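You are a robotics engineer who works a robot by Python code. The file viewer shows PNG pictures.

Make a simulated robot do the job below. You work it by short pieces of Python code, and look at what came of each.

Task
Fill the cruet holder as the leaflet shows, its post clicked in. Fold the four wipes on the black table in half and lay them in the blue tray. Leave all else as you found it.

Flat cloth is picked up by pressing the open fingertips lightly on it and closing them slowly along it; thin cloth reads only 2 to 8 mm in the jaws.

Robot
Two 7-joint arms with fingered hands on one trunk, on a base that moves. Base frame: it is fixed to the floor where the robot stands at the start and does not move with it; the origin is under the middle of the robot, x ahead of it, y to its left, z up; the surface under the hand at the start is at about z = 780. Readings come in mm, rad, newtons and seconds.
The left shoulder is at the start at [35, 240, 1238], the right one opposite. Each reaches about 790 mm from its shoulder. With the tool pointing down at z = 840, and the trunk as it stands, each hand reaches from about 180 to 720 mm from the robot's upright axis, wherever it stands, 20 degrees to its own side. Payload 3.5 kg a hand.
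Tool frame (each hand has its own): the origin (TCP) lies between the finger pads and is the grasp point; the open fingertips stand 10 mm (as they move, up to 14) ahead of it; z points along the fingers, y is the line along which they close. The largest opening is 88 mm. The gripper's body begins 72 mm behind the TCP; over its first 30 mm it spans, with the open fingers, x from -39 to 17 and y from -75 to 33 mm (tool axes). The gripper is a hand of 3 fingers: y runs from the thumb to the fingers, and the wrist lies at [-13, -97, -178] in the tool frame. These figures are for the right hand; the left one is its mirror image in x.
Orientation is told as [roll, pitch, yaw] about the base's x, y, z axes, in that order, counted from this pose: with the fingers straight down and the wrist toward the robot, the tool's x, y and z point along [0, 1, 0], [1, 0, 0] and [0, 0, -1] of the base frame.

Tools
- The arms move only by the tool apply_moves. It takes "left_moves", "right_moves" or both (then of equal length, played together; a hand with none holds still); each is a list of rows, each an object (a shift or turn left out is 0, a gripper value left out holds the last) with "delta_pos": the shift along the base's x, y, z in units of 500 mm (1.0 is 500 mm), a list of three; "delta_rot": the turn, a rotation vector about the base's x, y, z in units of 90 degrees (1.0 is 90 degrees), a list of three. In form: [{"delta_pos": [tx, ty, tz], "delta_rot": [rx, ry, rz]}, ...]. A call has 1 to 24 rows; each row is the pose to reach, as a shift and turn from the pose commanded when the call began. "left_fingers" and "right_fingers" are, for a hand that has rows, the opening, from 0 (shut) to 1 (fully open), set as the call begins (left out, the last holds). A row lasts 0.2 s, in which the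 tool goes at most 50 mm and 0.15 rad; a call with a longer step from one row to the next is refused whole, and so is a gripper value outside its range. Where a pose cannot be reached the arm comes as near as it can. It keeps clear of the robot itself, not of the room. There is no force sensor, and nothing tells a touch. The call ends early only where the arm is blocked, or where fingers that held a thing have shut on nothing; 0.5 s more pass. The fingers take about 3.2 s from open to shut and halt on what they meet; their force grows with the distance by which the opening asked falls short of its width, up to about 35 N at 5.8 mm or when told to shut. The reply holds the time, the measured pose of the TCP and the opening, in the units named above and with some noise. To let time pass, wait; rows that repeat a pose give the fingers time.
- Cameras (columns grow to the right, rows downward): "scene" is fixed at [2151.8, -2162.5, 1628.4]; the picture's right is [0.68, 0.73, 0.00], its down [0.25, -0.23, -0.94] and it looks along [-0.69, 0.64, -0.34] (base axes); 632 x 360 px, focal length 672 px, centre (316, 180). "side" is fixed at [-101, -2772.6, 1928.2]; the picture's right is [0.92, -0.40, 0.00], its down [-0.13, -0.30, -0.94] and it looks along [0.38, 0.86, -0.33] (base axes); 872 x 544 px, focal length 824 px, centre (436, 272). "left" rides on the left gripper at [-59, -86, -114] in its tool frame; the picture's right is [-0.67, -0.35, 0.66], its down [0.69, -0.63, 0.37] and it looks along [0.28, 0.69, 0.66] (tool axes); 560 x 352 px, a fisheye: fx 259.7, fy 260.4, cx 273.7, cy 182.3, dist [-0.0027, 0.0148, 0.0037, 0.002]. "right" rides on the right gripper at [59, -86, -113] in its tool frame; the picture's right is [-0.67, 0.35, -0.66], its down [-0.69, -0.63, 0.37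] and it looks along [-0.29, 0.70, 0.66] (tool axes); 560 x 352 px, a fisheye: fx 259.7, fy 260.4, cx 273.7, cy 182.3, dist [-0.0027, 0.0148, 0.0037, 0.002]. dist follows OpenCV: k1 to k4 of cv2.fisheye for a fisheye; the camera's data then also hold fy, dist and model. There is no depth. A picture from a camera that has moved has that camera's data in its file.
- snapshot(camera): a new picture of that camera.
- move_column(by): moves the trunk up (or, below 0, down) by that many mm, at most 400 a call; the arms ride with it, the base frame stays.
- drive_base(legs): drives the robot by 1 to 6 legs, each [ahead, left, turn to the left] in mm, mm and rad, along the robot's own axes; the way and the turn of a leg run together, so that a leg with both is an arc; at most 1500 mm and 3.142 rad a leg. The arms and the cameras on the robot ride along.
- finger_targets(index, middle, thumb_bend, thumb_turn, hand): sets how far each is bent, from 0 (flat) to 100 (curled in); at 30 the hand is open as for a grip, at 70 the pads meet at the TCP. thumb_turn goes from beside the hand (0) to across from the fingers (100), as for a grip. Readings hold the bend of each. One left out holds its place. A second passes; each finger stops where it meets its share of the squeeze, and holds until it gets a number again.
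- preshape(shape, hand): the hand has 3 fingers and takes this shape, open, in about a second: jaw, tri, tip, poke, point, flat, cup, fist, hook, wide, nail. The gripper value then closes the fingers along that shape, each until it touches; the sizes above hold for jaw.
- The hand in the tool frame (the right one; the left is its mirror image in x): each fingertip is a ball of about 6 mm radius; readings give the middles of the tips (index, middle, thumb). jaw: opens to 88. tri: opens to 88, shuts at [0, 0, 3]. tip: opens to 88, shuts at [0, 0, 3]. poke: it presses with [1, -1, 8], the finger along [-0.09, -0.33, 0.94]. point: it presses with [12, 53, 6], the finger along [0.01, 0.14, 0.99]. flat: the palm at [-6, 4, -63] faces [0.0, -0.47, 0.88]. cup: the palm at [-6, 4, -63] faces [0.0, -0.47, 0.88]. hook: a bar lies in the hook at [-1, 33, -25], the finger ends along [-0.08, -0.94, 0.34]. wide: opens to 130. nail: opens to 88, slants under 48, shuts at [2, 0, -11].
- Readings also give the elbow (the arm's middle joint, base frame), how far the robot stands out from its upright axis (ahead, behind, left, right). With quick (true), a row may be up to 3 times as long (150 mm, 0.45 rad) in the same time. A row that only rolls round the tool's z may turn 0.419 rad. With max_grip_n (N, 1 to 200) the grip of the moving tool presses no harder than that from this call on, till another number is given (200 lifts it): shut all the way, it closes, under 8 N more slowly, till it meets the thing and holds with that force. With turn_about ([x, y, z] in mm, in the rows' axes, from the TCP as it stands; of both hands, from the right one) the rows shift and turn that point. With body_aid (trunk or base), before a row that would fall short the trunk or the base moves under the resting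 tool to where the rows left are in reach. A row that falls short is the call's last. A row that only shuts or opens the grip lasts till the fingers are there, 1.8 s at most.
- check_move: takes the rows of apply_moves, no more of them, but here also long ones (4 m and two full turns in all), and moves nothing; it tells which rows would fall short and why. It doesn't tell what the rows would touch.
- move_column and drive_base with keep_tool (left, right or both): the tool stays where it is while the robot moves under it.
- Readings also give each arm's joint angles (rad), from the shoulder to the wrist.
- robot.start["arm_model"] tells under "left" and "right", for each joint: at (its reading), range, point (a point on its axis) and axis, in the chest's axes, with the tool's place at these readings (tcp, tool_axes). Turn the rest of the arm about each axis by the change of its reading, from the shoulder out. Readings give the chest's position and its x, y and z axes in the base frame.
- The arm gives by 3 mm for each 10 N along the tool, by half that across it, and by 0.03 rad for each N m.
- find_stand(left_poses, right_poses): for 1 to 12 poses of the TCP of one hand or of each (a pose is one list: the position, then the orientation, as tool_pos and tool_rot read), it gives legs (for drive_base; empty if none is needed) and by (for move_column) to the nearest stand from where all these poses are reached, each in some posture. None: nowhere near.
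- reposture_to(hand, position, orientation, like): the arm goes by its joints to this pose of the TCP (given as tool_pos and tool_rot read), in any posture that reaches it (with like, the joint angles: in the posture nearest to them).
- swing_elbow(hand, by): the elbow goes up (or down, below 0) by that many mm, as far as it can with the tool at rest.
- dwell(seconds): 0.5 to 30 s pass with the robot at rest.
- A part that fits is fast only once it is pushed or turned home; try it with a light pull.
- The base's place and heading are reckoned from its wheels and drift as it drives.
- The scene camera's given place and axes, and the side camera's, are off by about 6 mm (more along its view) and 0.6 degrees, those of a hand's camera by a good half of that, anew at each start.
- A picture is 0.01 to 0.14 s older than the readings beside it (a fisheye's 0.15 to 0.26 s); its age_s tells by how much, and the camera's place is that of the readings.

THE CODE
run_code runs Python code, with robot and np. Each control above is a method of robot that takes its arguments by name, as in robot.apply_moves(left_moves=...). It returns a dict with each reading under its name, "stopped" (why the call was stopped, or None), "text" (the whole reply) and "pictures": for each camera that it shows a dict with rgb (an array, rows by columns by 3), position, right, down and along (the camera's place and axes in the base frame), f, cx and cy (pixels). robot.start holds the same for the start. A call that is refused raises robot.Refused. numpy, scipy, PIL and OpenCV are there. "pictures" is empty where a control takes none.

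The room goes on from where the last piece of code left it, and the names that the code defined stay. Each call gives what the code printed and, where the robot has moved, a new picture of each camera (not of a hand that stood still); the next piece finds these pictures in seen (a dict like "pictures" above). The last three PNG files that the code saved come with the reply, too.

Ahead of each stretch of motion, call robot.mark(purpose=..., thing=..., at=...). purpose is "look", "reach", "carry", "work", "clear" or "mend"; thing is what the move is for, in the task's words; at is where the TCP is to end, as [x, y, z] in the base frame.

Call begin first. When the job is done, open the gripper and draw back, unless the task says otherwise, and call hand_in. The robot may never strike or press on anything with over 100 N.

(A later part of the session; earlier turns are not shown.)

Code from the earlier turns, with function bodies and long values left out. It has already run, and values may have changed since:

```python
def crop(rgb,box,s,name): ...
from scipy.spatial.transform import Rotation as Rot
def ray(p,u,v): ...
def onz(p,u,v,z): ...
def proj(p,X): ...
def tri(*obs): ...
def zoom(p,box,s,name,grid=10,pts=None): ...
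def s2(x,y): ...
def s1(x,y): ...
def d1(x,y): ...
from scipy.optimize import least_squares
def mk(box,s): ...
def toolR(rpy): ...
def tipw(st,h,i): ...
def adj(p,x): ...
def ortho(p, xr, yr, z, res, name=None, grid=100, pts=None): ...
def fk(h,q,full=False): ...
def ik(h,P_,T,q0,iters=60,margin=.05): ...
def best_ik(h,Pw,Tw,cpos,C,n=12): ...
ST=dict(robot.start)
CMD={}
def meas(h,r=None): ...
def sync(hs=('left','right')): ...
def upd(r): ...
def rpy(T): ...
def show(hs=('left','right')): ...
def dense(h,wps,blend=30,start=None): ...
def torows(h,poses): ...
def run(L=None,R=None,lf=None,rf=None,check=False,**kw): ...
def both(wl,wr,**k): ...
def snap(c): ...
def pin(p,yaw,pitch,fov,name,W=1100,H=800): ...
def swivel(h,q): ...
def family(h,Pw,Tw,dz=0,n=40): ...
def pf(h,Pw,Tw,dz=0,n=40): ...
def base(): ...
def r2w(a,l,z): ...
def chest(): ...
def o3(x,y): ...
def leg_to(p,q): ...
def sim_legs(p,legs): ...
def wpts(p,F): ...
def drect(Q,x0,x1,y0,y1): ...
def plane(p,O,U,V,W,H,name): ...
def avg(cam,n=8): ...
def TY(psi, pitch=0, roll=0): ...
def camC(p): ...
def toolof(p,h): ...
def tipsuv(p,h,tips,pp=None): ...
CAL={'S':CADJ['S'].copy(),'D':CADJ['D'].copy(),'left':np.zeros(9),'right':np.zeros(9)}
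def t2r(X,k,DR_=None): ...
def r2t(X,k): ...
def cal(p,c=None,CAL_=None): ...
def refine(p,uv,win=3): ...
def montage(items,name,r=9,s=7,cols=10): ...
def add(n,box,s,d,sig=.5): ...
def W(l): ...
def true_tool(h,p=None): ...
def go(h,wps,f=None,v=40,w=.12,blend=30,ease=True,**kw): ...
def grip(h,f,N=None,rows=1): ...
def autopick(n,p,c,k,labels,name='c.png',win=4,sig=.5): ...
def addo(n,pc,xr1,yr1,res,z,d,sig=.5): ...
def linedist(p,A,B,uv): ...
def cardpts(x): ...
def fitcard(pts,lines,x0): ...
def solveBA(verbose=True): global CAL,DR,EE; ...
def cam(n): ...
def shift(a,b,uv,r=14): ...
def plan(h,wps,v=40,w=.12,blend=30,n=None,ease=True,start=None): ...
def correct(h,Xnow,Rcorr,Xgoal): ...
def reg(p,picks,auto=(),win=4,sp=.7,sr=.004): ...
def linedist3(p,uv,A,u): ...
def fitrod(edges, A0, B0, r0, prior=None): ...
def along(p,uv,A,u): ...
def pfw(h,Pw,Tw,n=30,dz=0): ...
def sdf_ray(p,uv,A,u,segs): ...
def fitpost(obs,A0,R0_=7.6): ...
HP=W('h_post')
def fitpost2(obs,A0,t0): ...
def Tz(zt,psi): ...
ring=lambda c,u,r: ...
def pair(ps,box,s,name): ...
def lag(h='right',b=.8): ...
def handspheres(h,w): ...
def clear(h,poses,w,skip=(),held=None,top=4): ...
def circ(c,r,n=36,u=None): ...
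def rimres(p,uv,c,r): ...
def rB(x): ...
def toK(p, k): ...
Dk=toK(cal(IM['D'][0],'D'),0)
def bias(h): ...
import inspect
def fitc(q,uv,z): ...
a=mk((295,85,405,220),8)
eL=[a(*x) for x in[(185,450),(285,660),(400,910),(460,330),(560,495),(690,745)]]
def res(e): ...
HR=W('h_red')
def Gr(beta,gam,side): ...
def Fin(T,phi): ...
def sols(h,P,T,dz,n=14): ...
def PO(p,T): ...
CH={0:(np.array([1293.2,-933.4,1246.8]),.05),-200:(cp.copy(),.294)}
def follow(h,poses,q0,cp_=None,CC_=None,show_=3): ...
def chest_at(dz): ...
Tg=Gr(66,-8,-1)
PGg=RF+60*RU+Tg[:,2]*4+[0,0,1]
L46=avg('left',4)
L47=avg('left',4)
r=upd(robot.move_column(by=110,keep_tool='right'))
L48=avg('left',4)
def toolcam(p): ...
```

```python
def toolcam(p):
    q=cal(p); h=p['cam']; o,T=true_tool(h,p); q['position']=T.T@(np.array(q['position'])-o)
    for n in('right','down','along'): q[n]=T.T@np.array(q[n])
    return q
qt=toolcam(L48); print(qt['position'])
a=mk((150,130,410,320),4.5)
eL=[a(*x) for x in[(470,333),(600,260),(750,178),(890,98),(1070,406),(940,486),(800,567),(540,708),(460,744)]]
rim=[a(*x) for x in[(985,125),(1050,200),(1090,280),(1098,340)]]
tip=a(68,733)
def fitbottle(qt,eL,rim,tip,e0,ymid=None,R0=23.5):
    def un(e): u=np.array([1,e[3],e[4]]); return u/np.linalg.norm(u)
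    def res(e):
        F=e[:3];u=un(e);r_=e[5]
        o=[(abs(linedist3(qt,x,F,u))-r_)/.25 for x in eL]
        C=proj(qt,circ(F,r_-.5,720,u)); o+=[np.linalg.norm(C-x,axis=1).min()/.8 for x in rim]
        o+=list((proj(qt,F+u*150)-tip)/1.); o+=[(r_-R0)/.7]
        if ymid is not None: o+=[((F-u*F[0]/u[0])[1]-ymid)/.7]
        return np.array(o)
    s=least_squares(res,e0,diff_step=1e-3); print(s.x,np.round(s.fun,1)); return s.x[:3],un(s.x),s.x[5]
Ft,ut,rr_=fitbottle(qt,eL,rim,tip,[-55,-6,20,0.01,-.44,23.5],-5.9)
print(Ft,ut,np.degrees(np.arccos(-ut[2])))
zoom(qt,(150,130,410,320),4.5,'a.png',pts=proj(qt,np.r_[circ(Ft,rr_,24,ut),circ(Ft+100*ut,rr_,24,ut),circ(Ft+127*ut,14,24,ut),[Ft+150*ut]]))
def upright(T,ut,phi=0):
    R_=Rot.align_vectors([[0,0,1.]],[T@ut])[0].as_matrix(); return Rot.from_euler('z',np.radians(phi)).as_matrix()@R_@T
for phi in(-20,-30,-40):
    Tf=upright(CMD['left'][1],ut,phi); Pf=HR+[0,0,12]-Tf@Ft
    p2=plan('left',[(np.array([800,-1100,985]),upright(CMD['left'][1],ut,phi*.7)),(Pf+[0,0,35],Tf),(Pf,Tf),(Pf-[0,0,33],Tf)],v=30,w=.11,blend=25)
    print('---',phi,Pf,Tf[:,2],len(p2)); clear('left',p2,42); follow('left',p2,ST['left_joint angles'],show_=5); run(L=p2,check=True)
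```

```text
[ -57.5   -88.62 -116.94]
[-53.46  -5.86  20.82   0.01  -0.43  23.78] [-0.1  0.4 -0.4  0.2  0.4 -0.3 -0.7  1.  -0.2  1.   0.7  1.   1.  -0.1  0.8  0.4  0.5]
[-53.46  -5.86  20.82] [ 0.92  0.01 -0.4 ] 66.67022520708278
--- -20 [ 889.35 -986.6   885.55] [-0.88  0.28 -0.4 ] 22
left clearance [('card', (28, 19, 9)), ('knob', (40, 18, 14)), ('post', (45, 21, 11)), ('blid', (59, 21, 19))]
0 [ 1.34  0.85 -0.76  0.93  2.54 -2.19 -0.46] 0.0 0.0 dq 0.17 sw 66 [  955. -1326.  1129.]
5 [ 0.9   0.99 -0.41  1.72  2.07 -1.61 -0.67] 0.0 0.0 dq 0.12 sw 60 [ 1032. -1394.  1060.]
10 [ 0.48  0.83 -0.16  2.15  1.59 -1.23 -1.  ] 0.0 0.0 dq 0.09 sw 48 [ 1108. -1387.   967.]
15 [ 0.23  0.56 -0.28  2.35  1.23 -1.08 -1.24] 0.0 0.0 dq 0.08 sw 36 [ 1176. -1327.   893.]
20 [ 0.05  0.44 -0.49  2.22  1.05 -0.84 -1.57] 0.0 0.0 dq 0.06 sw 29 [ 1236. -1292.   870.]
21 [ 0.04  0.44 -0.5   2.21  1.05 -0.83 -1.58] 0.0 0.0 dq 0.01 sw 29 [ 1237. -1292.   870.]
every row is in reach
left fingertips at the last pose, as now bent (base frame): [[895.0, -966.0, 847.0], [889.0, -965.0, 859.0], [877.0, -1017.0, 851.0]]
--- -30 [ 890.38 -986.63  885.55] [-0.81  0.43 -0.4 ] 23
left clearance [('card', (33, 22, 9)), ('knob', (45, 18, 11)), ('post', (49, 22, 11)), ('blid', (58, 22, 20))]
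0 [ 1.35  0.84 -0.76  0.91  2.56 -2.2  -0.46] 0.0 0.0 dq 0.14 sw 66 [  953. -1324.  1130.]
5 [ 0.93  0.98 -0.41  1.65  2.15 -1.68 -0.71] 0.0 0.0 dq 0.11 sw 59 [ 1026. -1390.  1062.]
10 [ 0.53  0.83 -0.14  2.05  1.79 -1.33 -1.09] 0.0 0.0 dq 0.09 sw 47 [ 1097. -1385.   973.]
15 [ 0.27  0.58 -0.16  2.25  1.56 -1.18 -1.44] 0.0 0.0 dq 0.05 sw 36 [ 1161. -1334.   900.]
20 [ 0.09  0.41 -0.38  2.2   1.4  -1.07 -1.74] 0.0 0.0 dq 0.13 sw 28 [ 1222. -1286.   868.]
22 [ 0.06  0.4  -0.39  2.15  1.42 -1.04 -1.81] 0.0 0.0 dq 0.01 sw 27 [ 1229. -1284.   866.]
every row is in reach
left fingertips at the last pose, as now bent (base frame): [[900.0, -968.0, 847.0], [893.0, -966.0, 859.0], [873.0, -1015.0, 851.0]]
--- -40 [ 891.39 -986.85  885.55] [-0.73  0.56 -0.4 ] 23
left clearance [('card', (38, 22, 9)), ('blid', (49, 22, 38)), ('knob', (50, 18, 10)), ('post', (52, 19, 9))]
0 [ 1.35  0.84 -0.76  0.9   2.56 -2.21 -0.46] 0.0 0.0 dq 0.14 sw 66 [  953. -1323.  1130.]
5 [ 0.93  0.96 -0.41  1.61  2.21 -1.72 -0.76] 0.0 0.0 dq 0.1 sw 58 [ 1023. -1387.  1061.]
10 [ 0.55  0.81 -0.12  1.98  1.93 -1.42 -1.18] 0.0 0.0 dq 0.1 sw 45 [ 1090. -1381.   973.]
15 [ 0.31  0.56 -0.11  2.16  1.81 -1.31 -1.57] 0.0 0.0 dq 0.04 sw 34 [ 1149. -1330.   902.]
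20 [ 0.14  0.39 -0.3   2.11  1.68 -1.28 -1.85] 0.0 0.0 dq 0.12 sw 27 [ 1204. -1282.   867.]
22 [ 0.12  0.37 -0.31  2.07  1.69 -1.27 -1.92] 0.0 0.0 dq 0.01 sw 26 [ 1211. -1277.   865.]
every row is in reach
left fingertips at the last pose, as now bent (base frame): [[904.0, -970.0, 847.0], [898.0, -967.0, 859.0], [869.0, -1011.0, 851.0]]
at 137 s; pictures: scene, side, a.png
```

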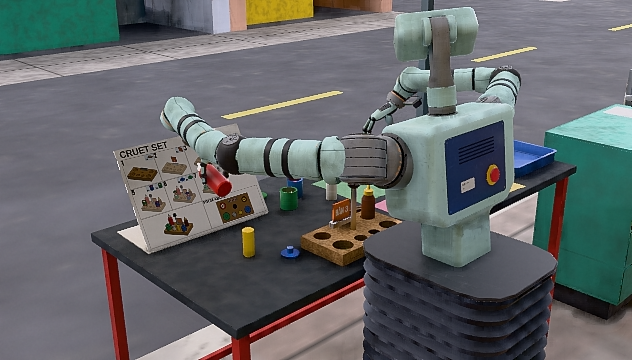

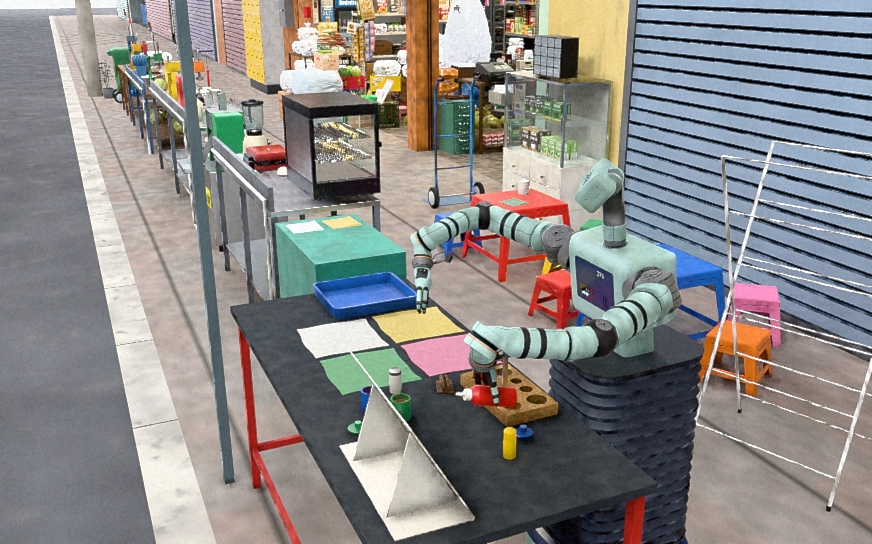

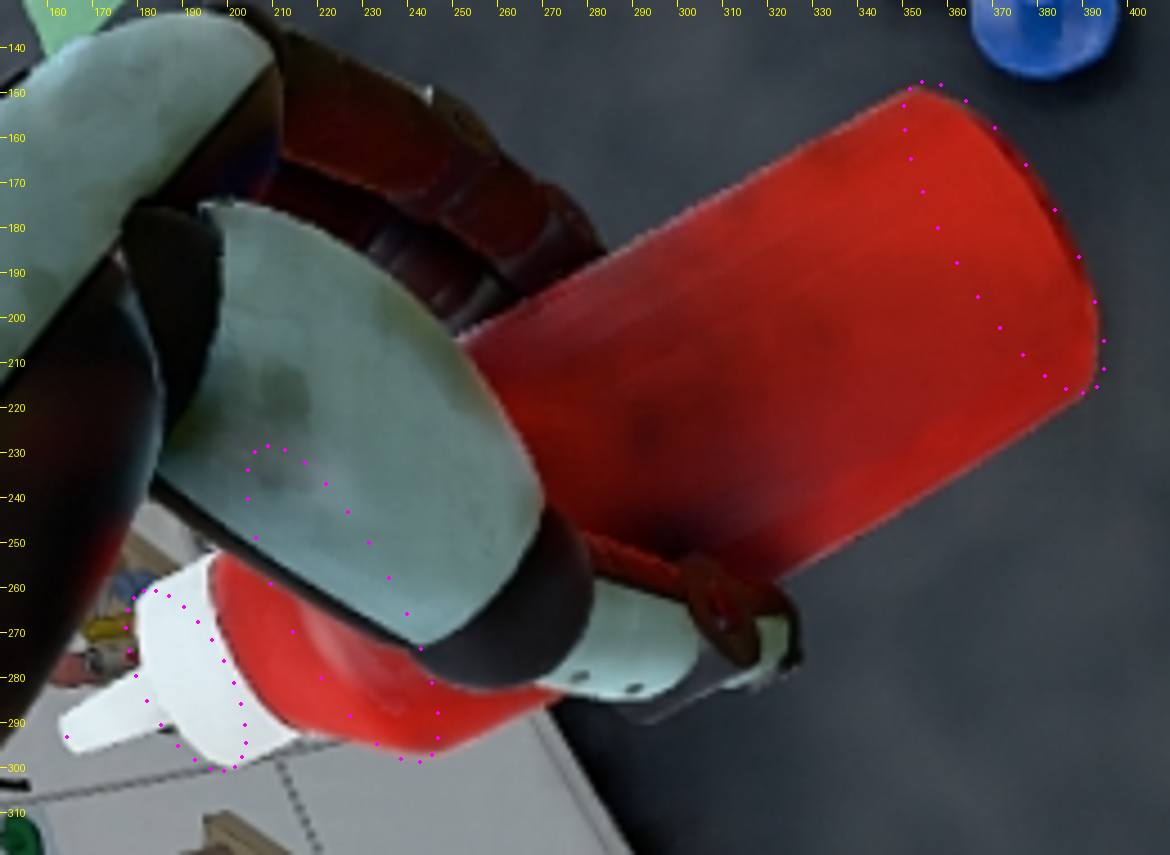

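```python
phi=-32
Tf=upright(CMD['left'][1],ut,phi); Pf=HR+[0,0,14]-Tf@Ft-CAL['left'][6:9]
p2=plan('left',[(np.array([805,-1095,980]),upright(CMD['left'][1],ut,phi*.75)),(Pf+[0,0,40],Tf),(Pf,Tf)],v=24,w=.1,blend=25)
print(len(p2),Pf,CAL['left'][6:9])
run(L=p2); show(['left']); print(ST['left_fingertips'])
L49=avg('left',6); R49=avg('right',6)
def wb(h,p,F,u):
    o,T=true_tool(h,p); return o+T@F,T@u
Fw,uw=wb('left',L49,Ft,ut); print(Fw,uw,HR)
ql=cal(L49); qr=cal(R49)
zoom(ql,(300,90,470,260),6,'a.png',pts=proj(ql,np.r_[circ(Fw,rr_,36,uw),circ(HR,24.75,48)]))
zoom(qr,(105,0,175,60),14,'b.png',pts=proj(qr,np.r_[circ(Fw,rr_,24,uw),circ(HR,24.75,36)]))
```

```text
24 [ 890.29 -985.22  887.6 ] [ 0.29 -1.44 -0.05]
left pos [890.6, -985.1, 887.9] rot [1.162, -0.002, 1.058] w 40.2 elb [1215.0, -1281.0, 867.0] q [0.113, 0.391, -0.335, 2.229, 1.461, -1.175, -1.681] | cmd [ 890.29 -985.22  887.6 ]
t 142.8 base [1281.6, -934.1, -3.109] chest [1268.0, -933.5, 1154.5] stopped None
[[-4.6, 20.8, 3.1], [8.7, 19.8, 3.4], [0.3, -32.1, 3.7]]
[ 890.1  -990.31  830.52] [-0.  0.  1.] [ 889.65 -992.49  816.19]
at 143 s; pictures: scene, left, side, a.png, b.png
```

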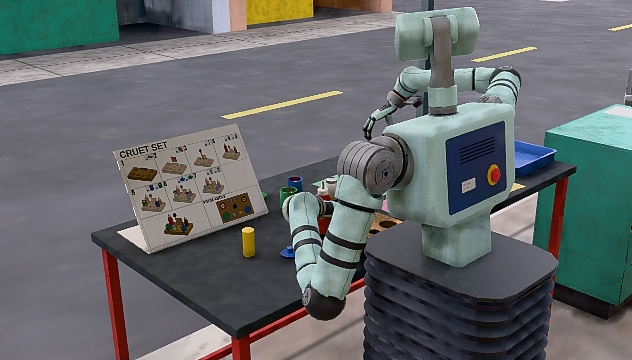

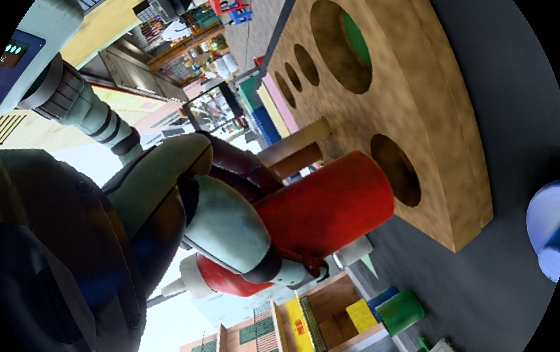

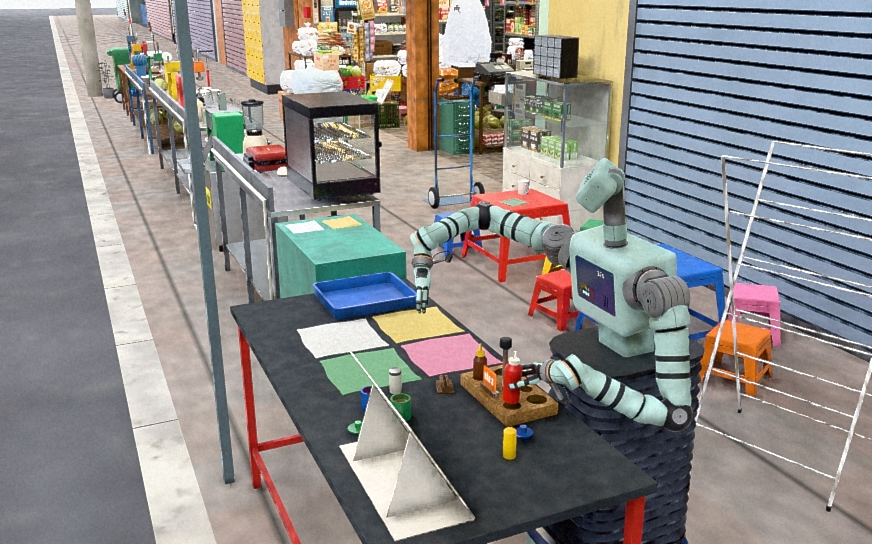

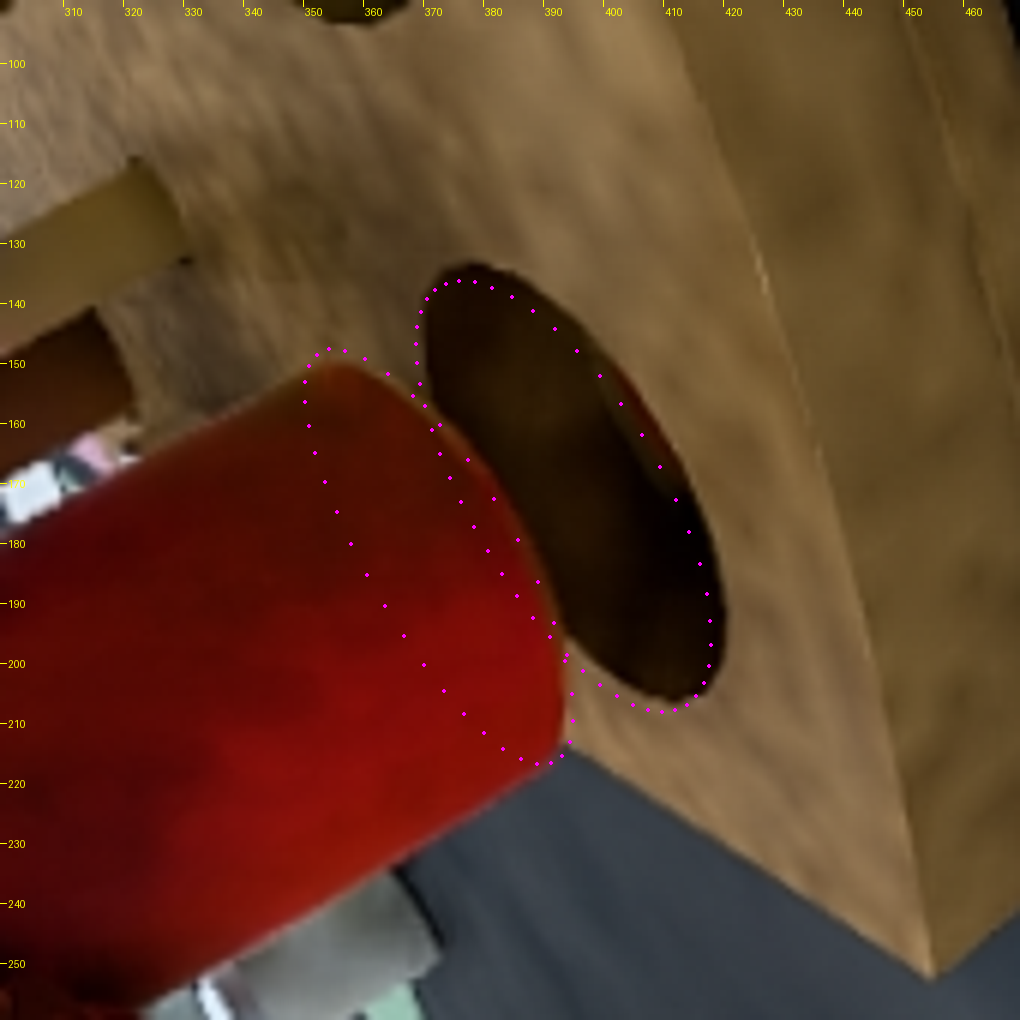

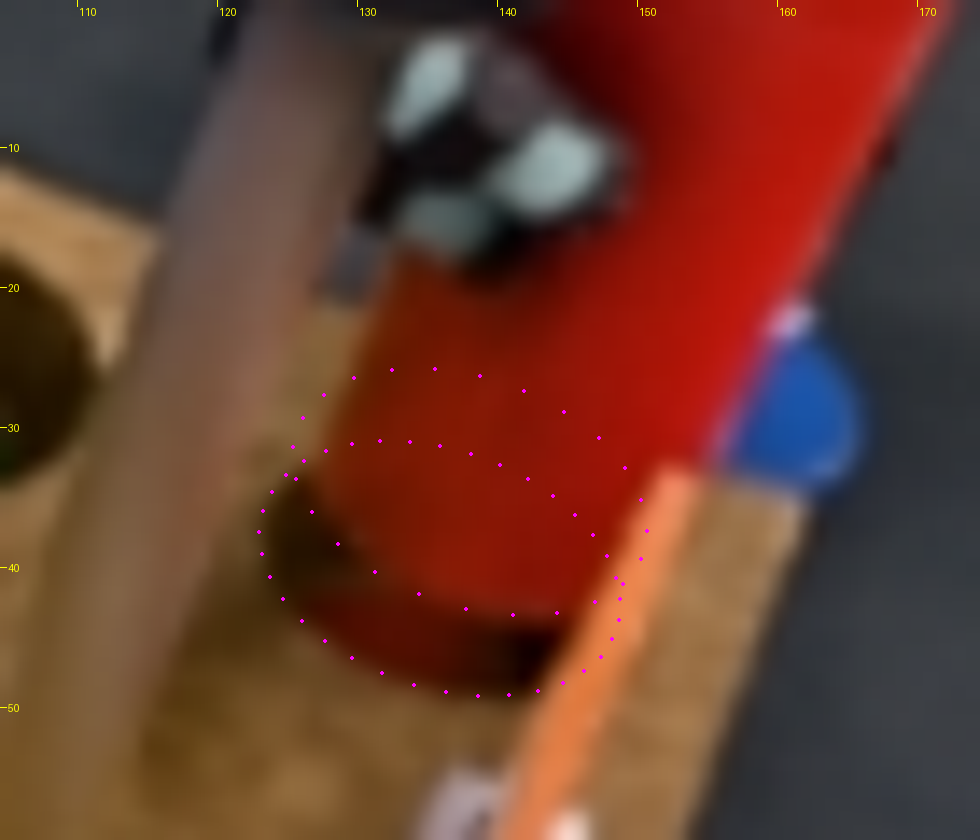

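```python
zoom(ql,(265,0,395,110),8,'a.png',pts=proj(ql,np.r_[circ(W('h_green'),29,36),circ(W('h_salt'),19,24),circ(W('h_yel'),18.5,24),circ(W('h_blue'),27.2,24)]))
zoom(ql,(150,130,410,320),4.5,'b.png',pts=proj(ql,np.r_[circ(Fw,rr_,24,uw),circ(Fw+100*uw,rr_,24,uw),circ(Fw+127*uw,14,24,uw),[Fw+150*uw]]))
zoom(qr,(20,0,190,130),6,'c.png',pts=proj(qr,np.r_[circ(W('h_green'),29,36),circ(W('h_salt'),19,24),circ(W('h_yel'),18.5,24),circ(W('h_blue'),27.2,24)]))
```

```text
at 143 s; pictures: a.png, b.png, c.png
```

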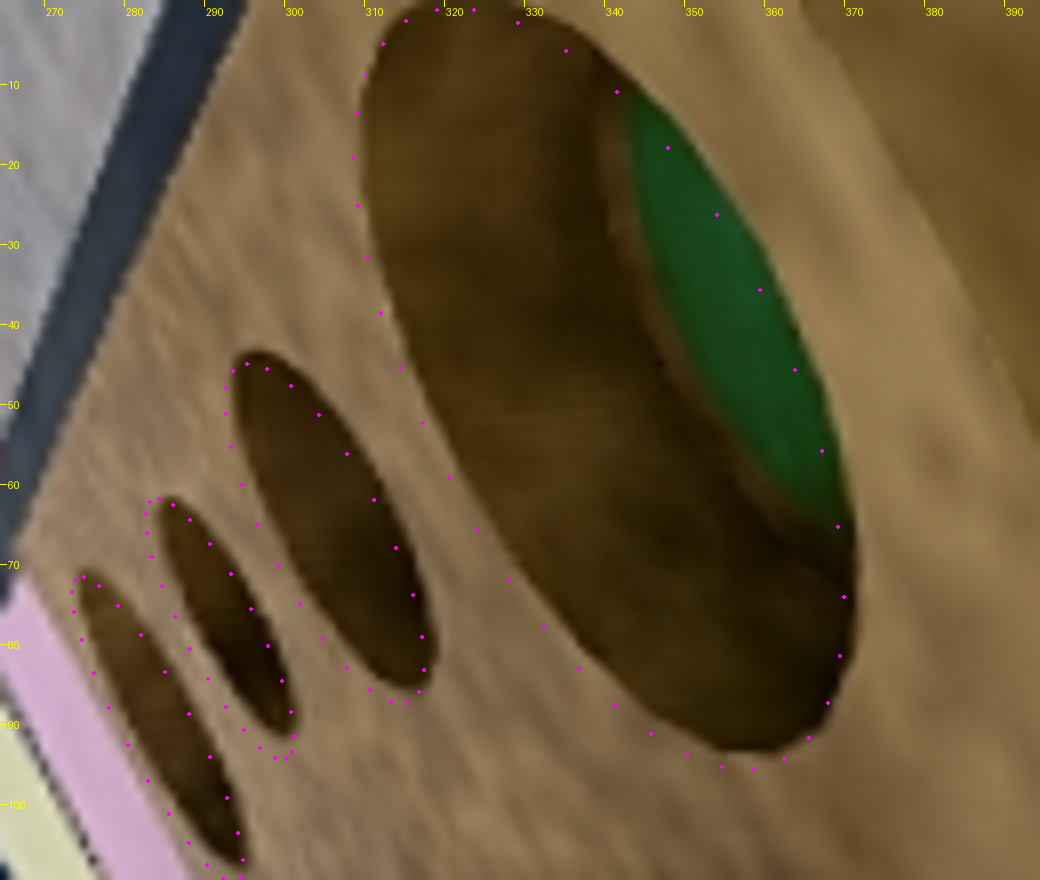

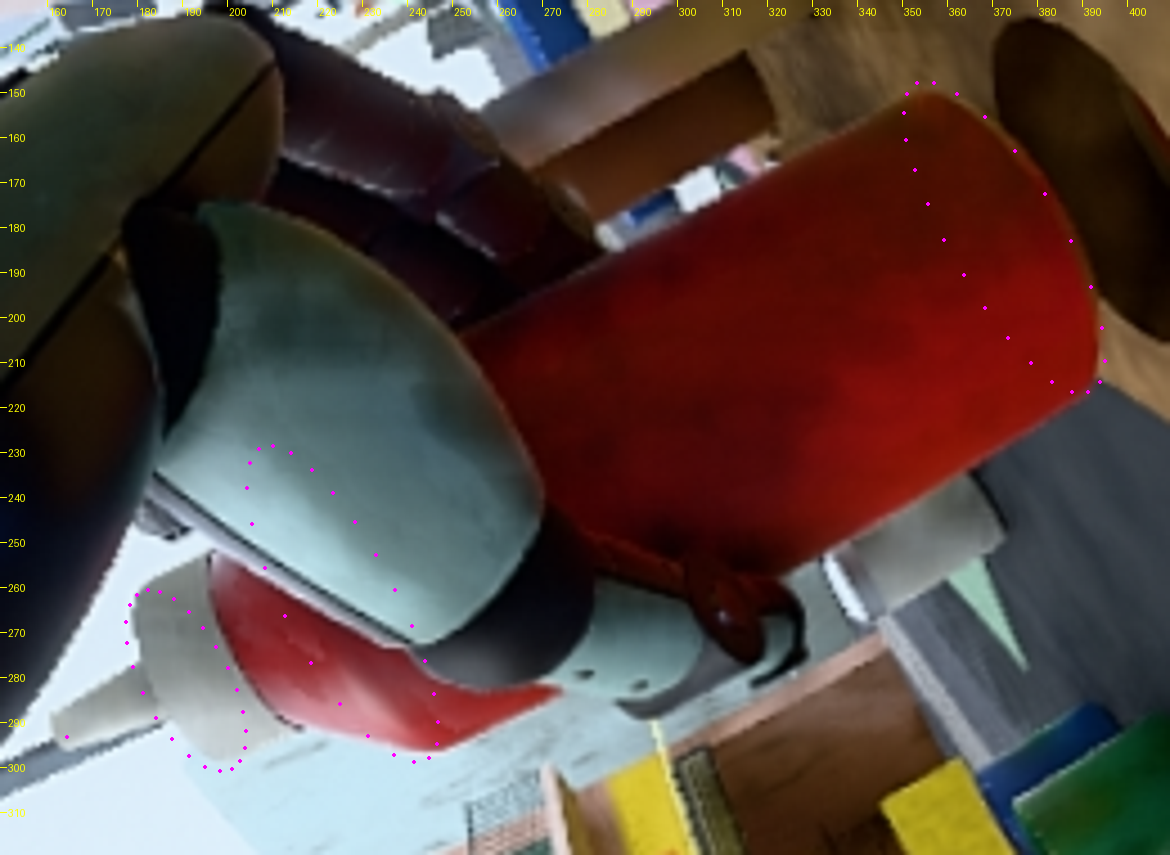

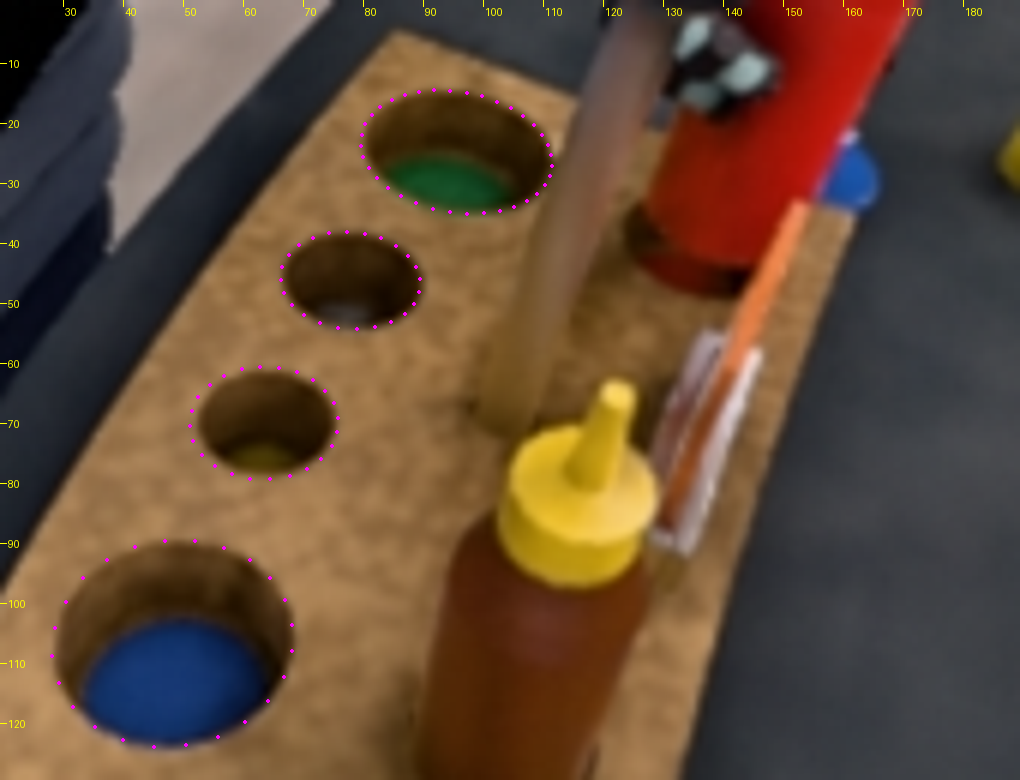

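```python
def cdist(q,uvs,c,r_,u=None):
    C=proj(q,circ(c,r_,180,u)); cen=C.mean(0); out=[]
    for x in uvs:
        x=np.array(x); i=np.argmin(np.linalg.norm(C-x,axis=1)); t=C[(i+1)%180]-C[i-1]; n=np.array([t[1],-t[0]]); n/=np.linalg.norm(n)
        if n@(C[i]-cen)<0: n=-n
        out.append(n@(x-C[i]))
    return np.array(out)
a=mk((265,0,395,110),8); b=mk((300,90,470,260),6); c=mk((150,130,410,320),4.5); d=mk((105,0,175,60),14)
rims={'h_green':([a(*x) for x in[(362,170),(400,330),(480,510),(590,670),(680,735),(760,752),(840,690),(858,590),(820,380),(730,200),(600,52),(385,40)]],29),
 'h_salt':([a(*x) for x in[(255,351),(232,385),(270,530),(350,655),(410,689),(438,650),(400,525),(330,410)]],19),
 'h_red':([b(*x) for x in[(470,263),(427,310),(430,380),(600,670),(680,702),(726,620),(690,475),(600,340),(530,283)]],24.75)}
eL=[c(*x) for x in[(470,335),(600,264),(850,125),(1070,405),(940,486),(800,565),(540,704),(460,740)]]
fr=[b(*x) for x in[(380,375),(440,420),(490,480),(540,570),(565,660)]]
tip=c(60,730)
eR=[d(*x) for x in[(400,255),(355,360),(325,440),(945,25),(830,250),(720,455)]]
fR=[d(*x) for x in[(345,525),(420,585),(530,617)]]
def res(e):
    q=adj(ql,e[:6]); F=e[6:9]; u=np.array([e[9],e[10],1]); u/=np.linalg.norm(u); r_=e[11]
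    o=[cdist(q,uv,W(k),rr)/.5 for k,(uv,rr) in rims.items()]
    o.append((proj(q,W('holder_nearx_-y'))-b(933,980))/1.)
    o.append([(abs(linedist3(q,x,F,u))-r_)/.3 for x in eL]); o.append(cdist(q,fr,F,r_-.7,u)/.7); o.append((proj(q,F+150*u)-tip)/1.5)
    o.append([(abs(linedist3(qr,x,F,u))-r_)/.8 for x in eR]); o.append(cdist(qr,fR,F,r_-.7,u)/.7)
    o.append(e[:3]/1.5); o.append(e[3:6]/.005); o.append([(r_-23.3)/.7])
    return np.concatenate(o)
print(W('holder_nearx_-y'),proj(ql,W('holder_nearx_-y')),b(933,980))
s=least_squares(res,np.r_[np.zeros(6),Fw,0,0,23.5],x_scale=[1,1,1,.003,.003,.003,1,1,1,.01,.01,1],loss='soft_l1'); e=s.x
print(e[:3],e[3:6]*1000,'foot',e[6:9],'tilt',e[9:11]*1000,'r',e[11]); print(np.round(s.fun,1)); print('to go',HR-e[6:9])
```

```text
[  850.02 -1038.95   816.08] [452.73 254.99] (455.0, 252.83333333333334)
[-0.96  0.31  1.53] [-1.66  3.24 -2.32] foot [ 886.89 -986.9   830.79] tilt [ 32.49 -29.24] r 23.664108962932644
[ 0.5 -0.   0.8  2.7  1.4  0.3  0.7  0.4  0.1 -0.6 -0.7 -0.3  0.5 -0.1  0.2  0.3 -0.8  1.4  0.  -0.3  1.4 -0.   0.1  1.6  1.4  0.7  1.6  1.5  1.   0.3 -0.5 -0.3  0.5
  2.5 -0.   0.1 -0.7  0.5 -0.4 -0.3  0.2  0.6  0.6 -0.4  0.3  0.2 -1.5 -1.  -1.2  0.8  1.5  0.5 -1.6 -1.5 -1.1 -0.6  0.2  1.  -0.3  0.6 -0.5  0.5]
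to go [  2.76  -5.59 -14.61]
at 143 s; pictures: none, as the robot has not moved
```

```python
D49=avg('side',8); qd=dict(Dk); qd['rgb']=D49['rgb']
F=e[6:9].copy(); u=np.array([e[9],e[10],1]); u/=np.linalg.norm(u); q2=adj(ql,e[:6])
def bpts(F,u,r_=23.5): return np.r_[circ(F,r_,24,u),circ(F+100*u,r_,24,u),[F+150*u]]
zoom(qd,(480,330,560,425),10,'a.png',pts=proj(qd,np.r_[bpts(F,u),circ(HR,24.75,24),[[*HP[:2],974]]]))
zoom(qr,(105,0,175,60),14,'b.png',pts=proj(qr,np.r_[circ(F,23.5,24,u),circ(F+40*u,23.5,24,u),circ(F+70*u,23.5,24,u)]))
```

```text
at 143 s; pictures: a.png, b.png
```

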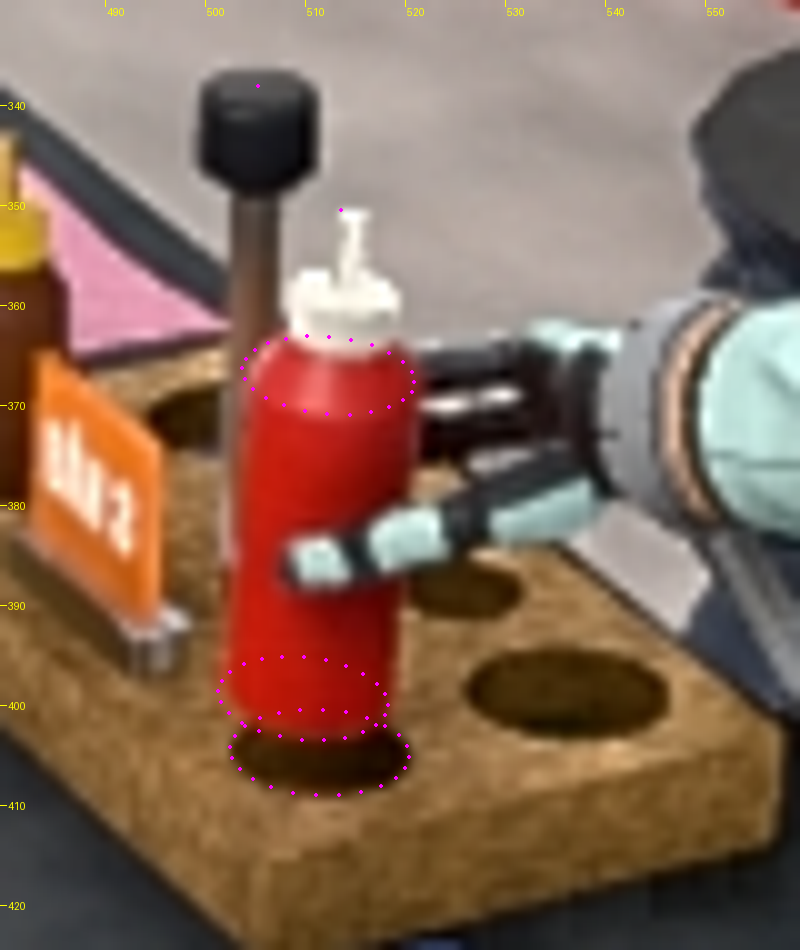

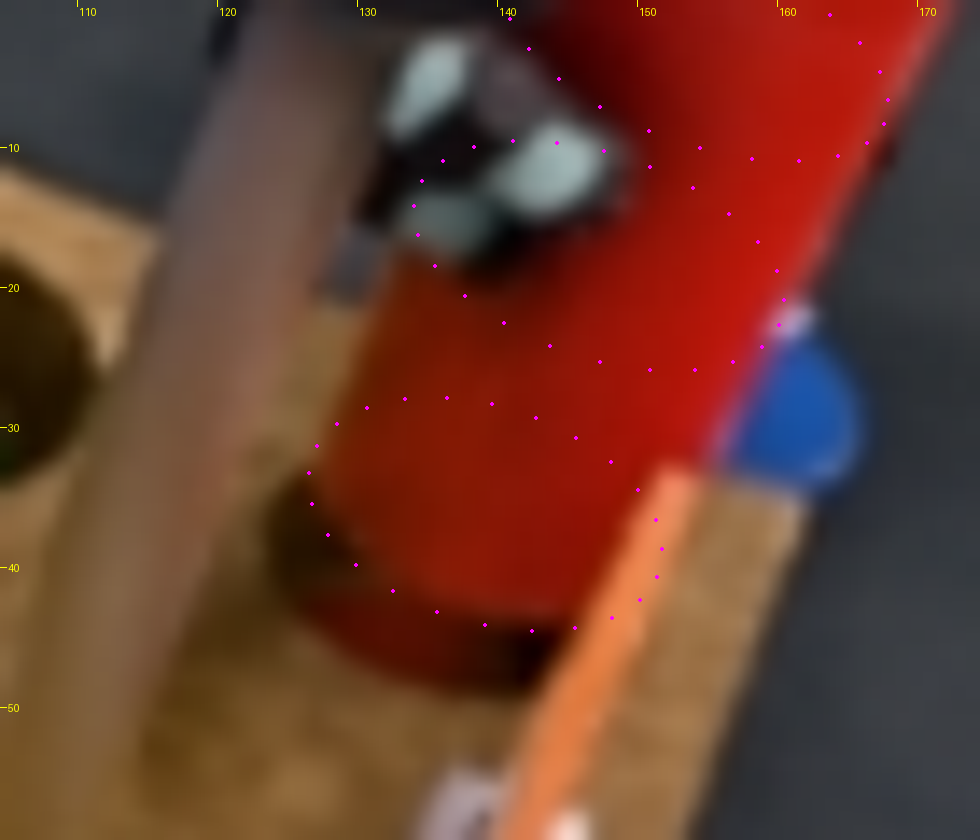

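```python
g=mk((480,330,560,425),10)
eD=[g(*x) for x in[(226,680),(234,540),(243,420),(399,660),(419,430)]]
def res2(e):
    F=e[6:9]; u=np.array([e[9],e[10],1]); u/=np.linalg.norm(u)
    return np.r_[res(e),[(abs(linedist3(qd,x,F,u))-e[11])/.8 for x in eD],(proj(qd,F+150*u)-g(354,212))/.6,cdist(qr,fR,F,e[11]-.7,u)/.5]
s=least_squares(res2,e,x_scale=[1,1,1,.003,.003,.003,1,1,1,.01,.01,1]); e2=s.x
print(e2[:3],e2[3:6]*1000,'foot',e2[6:9],'tilt',e2[9:11]*1000,'r',e2[11]); print(np.round(s.fun,1)); print('to go',HR-e2[6:9])
```

```text
[-1.03  0.12  1.59] [-1.58  2.99 -2.74] foot [ 887.6  -988.32  831.33] tilt [ 32.14 -29.78] r 23.52615754730326
[ 0.5 -0.   0.8  2.7  1.4  0.3  0.8  0.6  0.3 -0.4 -0.6 -0.2  0.6  0.   0.3  0.3 -0.9  1.3  0.  -0.3  1.2 -0.1  0.1  1.7  1.7  0.9  1.7  1.6  1.   0.2 -0.7 -0.6  0.2
  2.1 -0.2 -0.1 -0.9  0.2 -0.6 -0.4  0.1  0.5  0.5 -0.5 -0.8  0.7 -1.9 -1.5 -1.6  1.8  2.5  1.5 -0.8 -0.4  0.2 -0.7  0.1  1.1 -0.3  0.6 -0.5  0.3 -1.  -0.2 -0.2  1.1
  1.4 -1.3 -0.4 -1.1 -0.5  0.2]
to go [  2.05  -4.17 -15.14]
at 143 s; pictures: none, as the robot has not moved
```

```python
F=e2[6:9].copy(); u=np.array([e2[9],e2[10],1]); u/=np.linalg.norm(u)
Rc=Rot.align_vectors([[0,0,1.]],[u])[0].as_matrix()
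P1,T1=correct('left',F,Rc,HR+[0,0,3])
go('left',[(P1,T1)],v=5); show(['left'])
L50=avg('left',6); R50=avg('right',6); D50=avg('side',6)
qr=cal(R50); qd['rgb']=D50['rgb']; Z=np.array([0,0,1.])
zoom(L50,(300,90,470,260),6,'a.png')
zoom(qr,(105,0,175,60),14,'b.png',pts=proj(qr,np.r_[circ(HR+[0,0,3],23.5,24),circ(HR+[0,0,43],23.5,24)]))
zoom(qd,(480,330,560,425),10,'c.png',pts=proj(qd,bpts(HR+[0,0,3],Z)))
```

```text
left pos [890.6, -987.6, 875.7] rot [1.119, 0.007, 1.058] w 39.1 elb [1213.0, -1284.0, 869.0] q [0.119, 0.403, -0.347, 2.21, 1.45, -1.189, -1.653] | cmd [ 890.53 -987.72  875.4 ]
t 143.8 base [1281.6, -934.1, -3.109] chest [1268.1, -933.5, 1154.6] stopped None
at 144 s; pictures: scene, left, side, a.png, b.png, c.png
```

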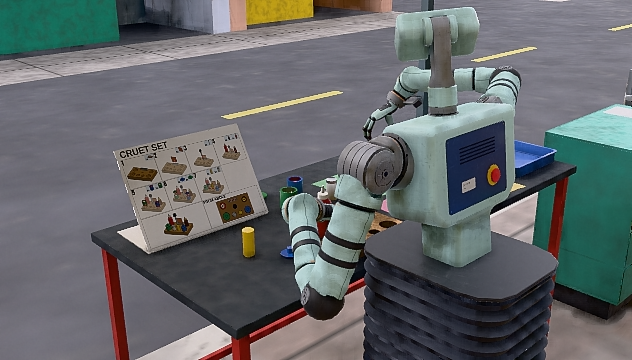

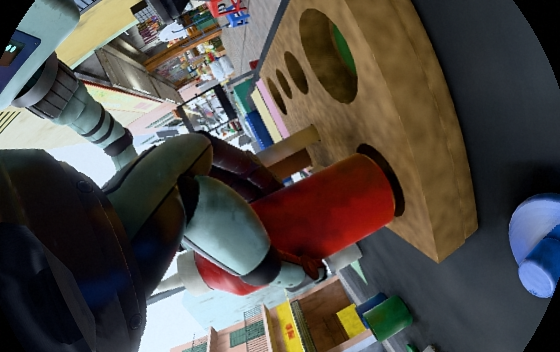

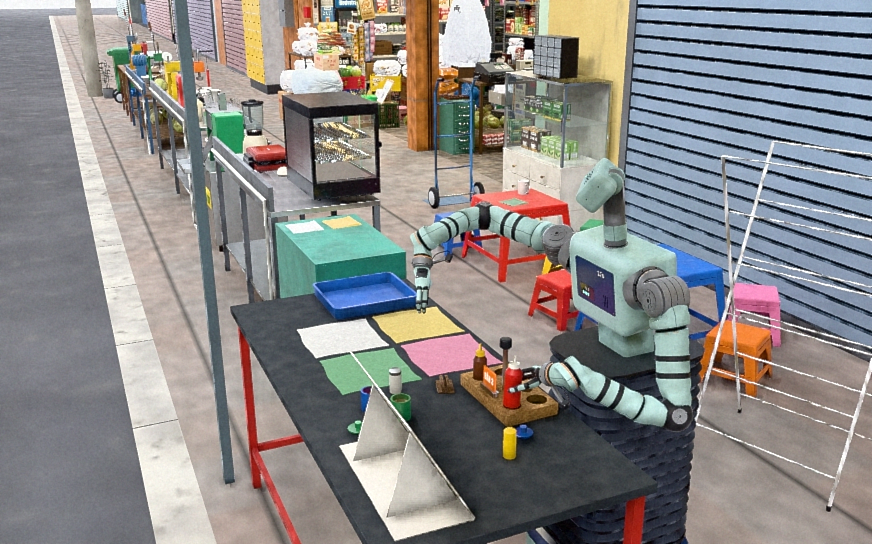

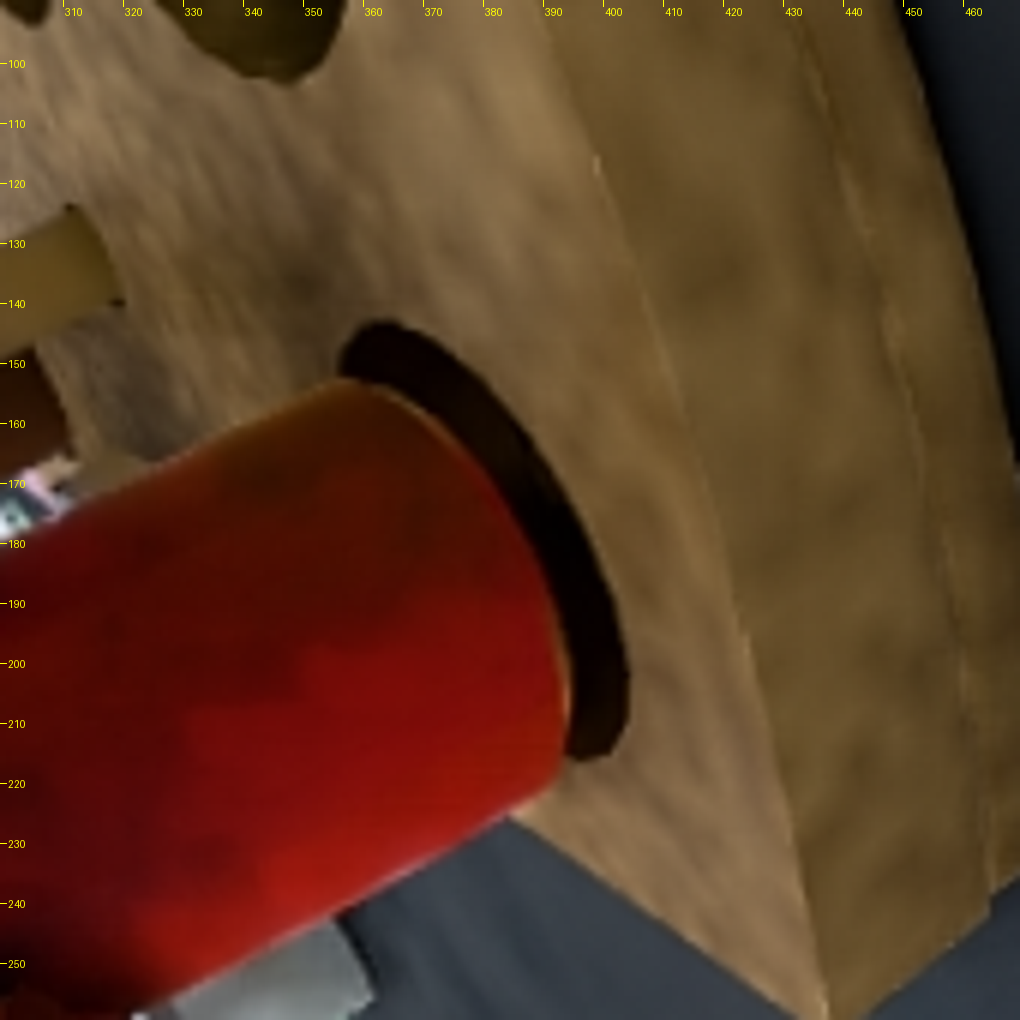

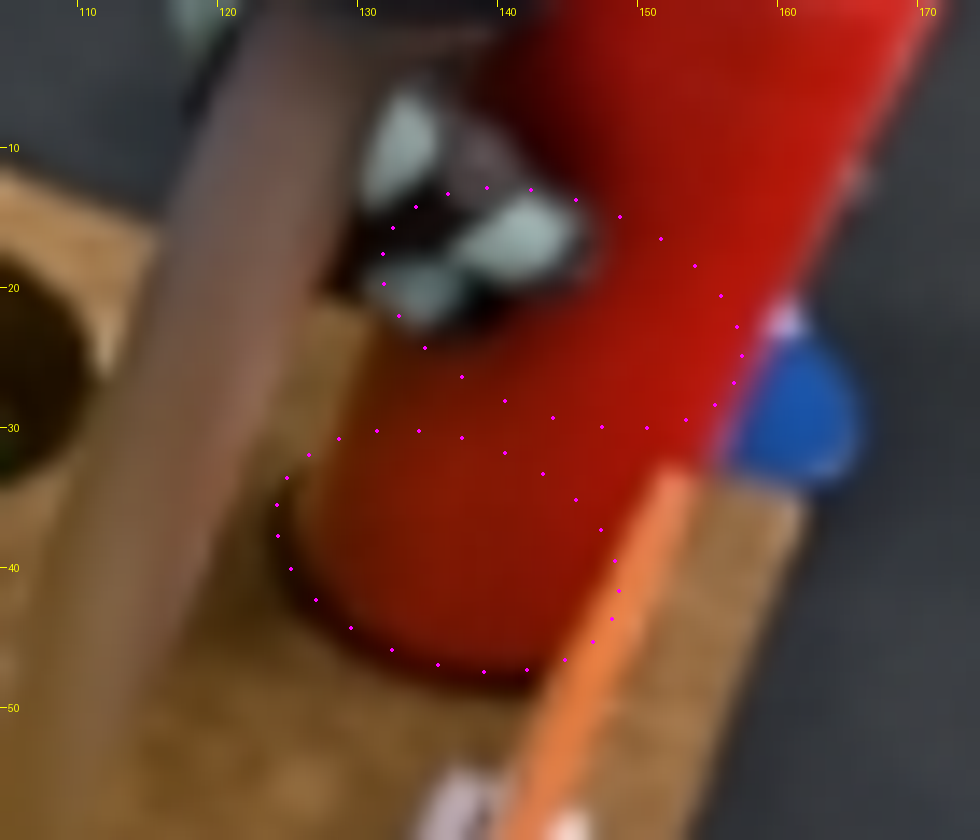

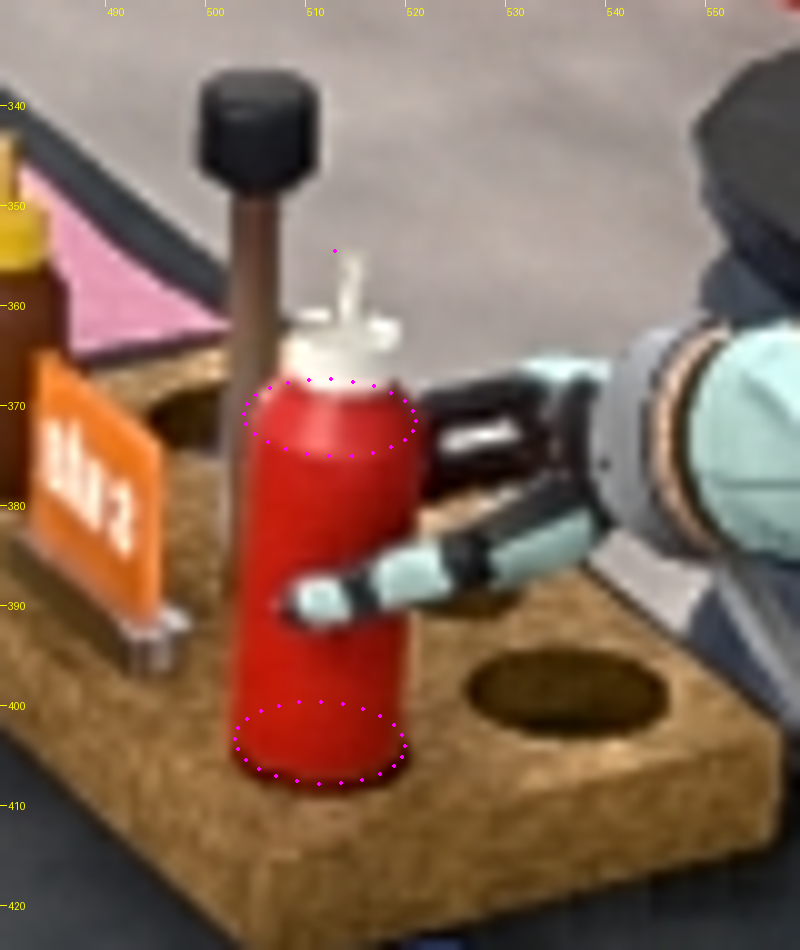

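```python
ql=adj(cal(L50),e2[:6])
rimR=[b(*x) for x in[(340,370),(385,320),(460,362),(540,450),(600,560),(629,680),(615,745),(585,761)]]
eL=[b(*x) for x in[(20,532),(170,462),(320,386),(535,802),(360,905),(170,1003)]]
fr=[b(*x) for x in[(385,386),(450,430),(510,510),(555,610),(570,700)]]
eR=[d(*x) for x in[(370,340),(335,430),(305,520),(935,25),(825,250),(718,455)]]
fR=[d(*x) for x in[(320,590),(400,648),(500,672)]]
eD=[g(*x) for x in[(231,720),(238,570),(246,450),(407,680),(422,430)]]
def res3(e):
    q=adj(ql,e[:6]); F=e[6:9]; u=np.array([e[9],e[10],1]); u/=np.linalg.norm(u); r_=23.5
    return np.r_[cdist(q,rimR,HR,25.1)/.4,[(abs(linedist3(q,x,F,u))-r_)/.3 for x in eL],cdist(q,fr,F,r_-.7,u)/.6,
      [(abs(linedist3(qr,x,F,u))-r_)/.8 for x in eR],cdist(qr,fR,F,r_-.7,u)/.5,[(abs(linedist3(qd,x,F,u))-r_)/.8 for x in eD],(proj(qd,F+150*u)-g(351,256))/.6,e[:3]/.5,e[3:6]/.003]
s=least_squares(res3,np.r_[np.zeros(6),HR+[0,0,3],0,0],x_scale=[1,1,1,.003,.003,.003,1,1,1,.01,.01]); e3=s.x
print(e3[:3],e3[3:6]*1000,'foot',e3[6:9],'tilt',e3[9:11]*1000); print(np.round(s.fun,1)); print('to go',HR-e3[6:9])
zoom(adj(ql,e3[:6]),(300,90,470,260),6,'a.png',pts=proj(adj(ql,e3[:6]),np.r_[circ(HR,25.1,36),circ(HR+[0,0,e3[8]-HR[2]],23.5,36)]))
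```

```text
[-0.5   1.09  0.53] [ 5.14  0.13 -0.33] foot [ 887.05 -991.92  820.74] tilt [ 39.54 -11.37]
[-0.4  0.3 -0.9  0.2  0.8  0.8  0.8  0.6  1.7  0.7  1.3  1.   1.3 -0.2 -0.3  0.5  0.3 -0.3 -1.9 -1.9 -1.8 -2.2  1.1  2.1  1.2  1.1  1.1  1.  -1.6 -0.3 -0.1  2.2  0.6
 -0.5 -1.7 -1.   2.2  1.1  1.7  0.  -0.1]
to go [ 2.6  -0.57 -4.55]
at 144 s; pictures: a.png
```

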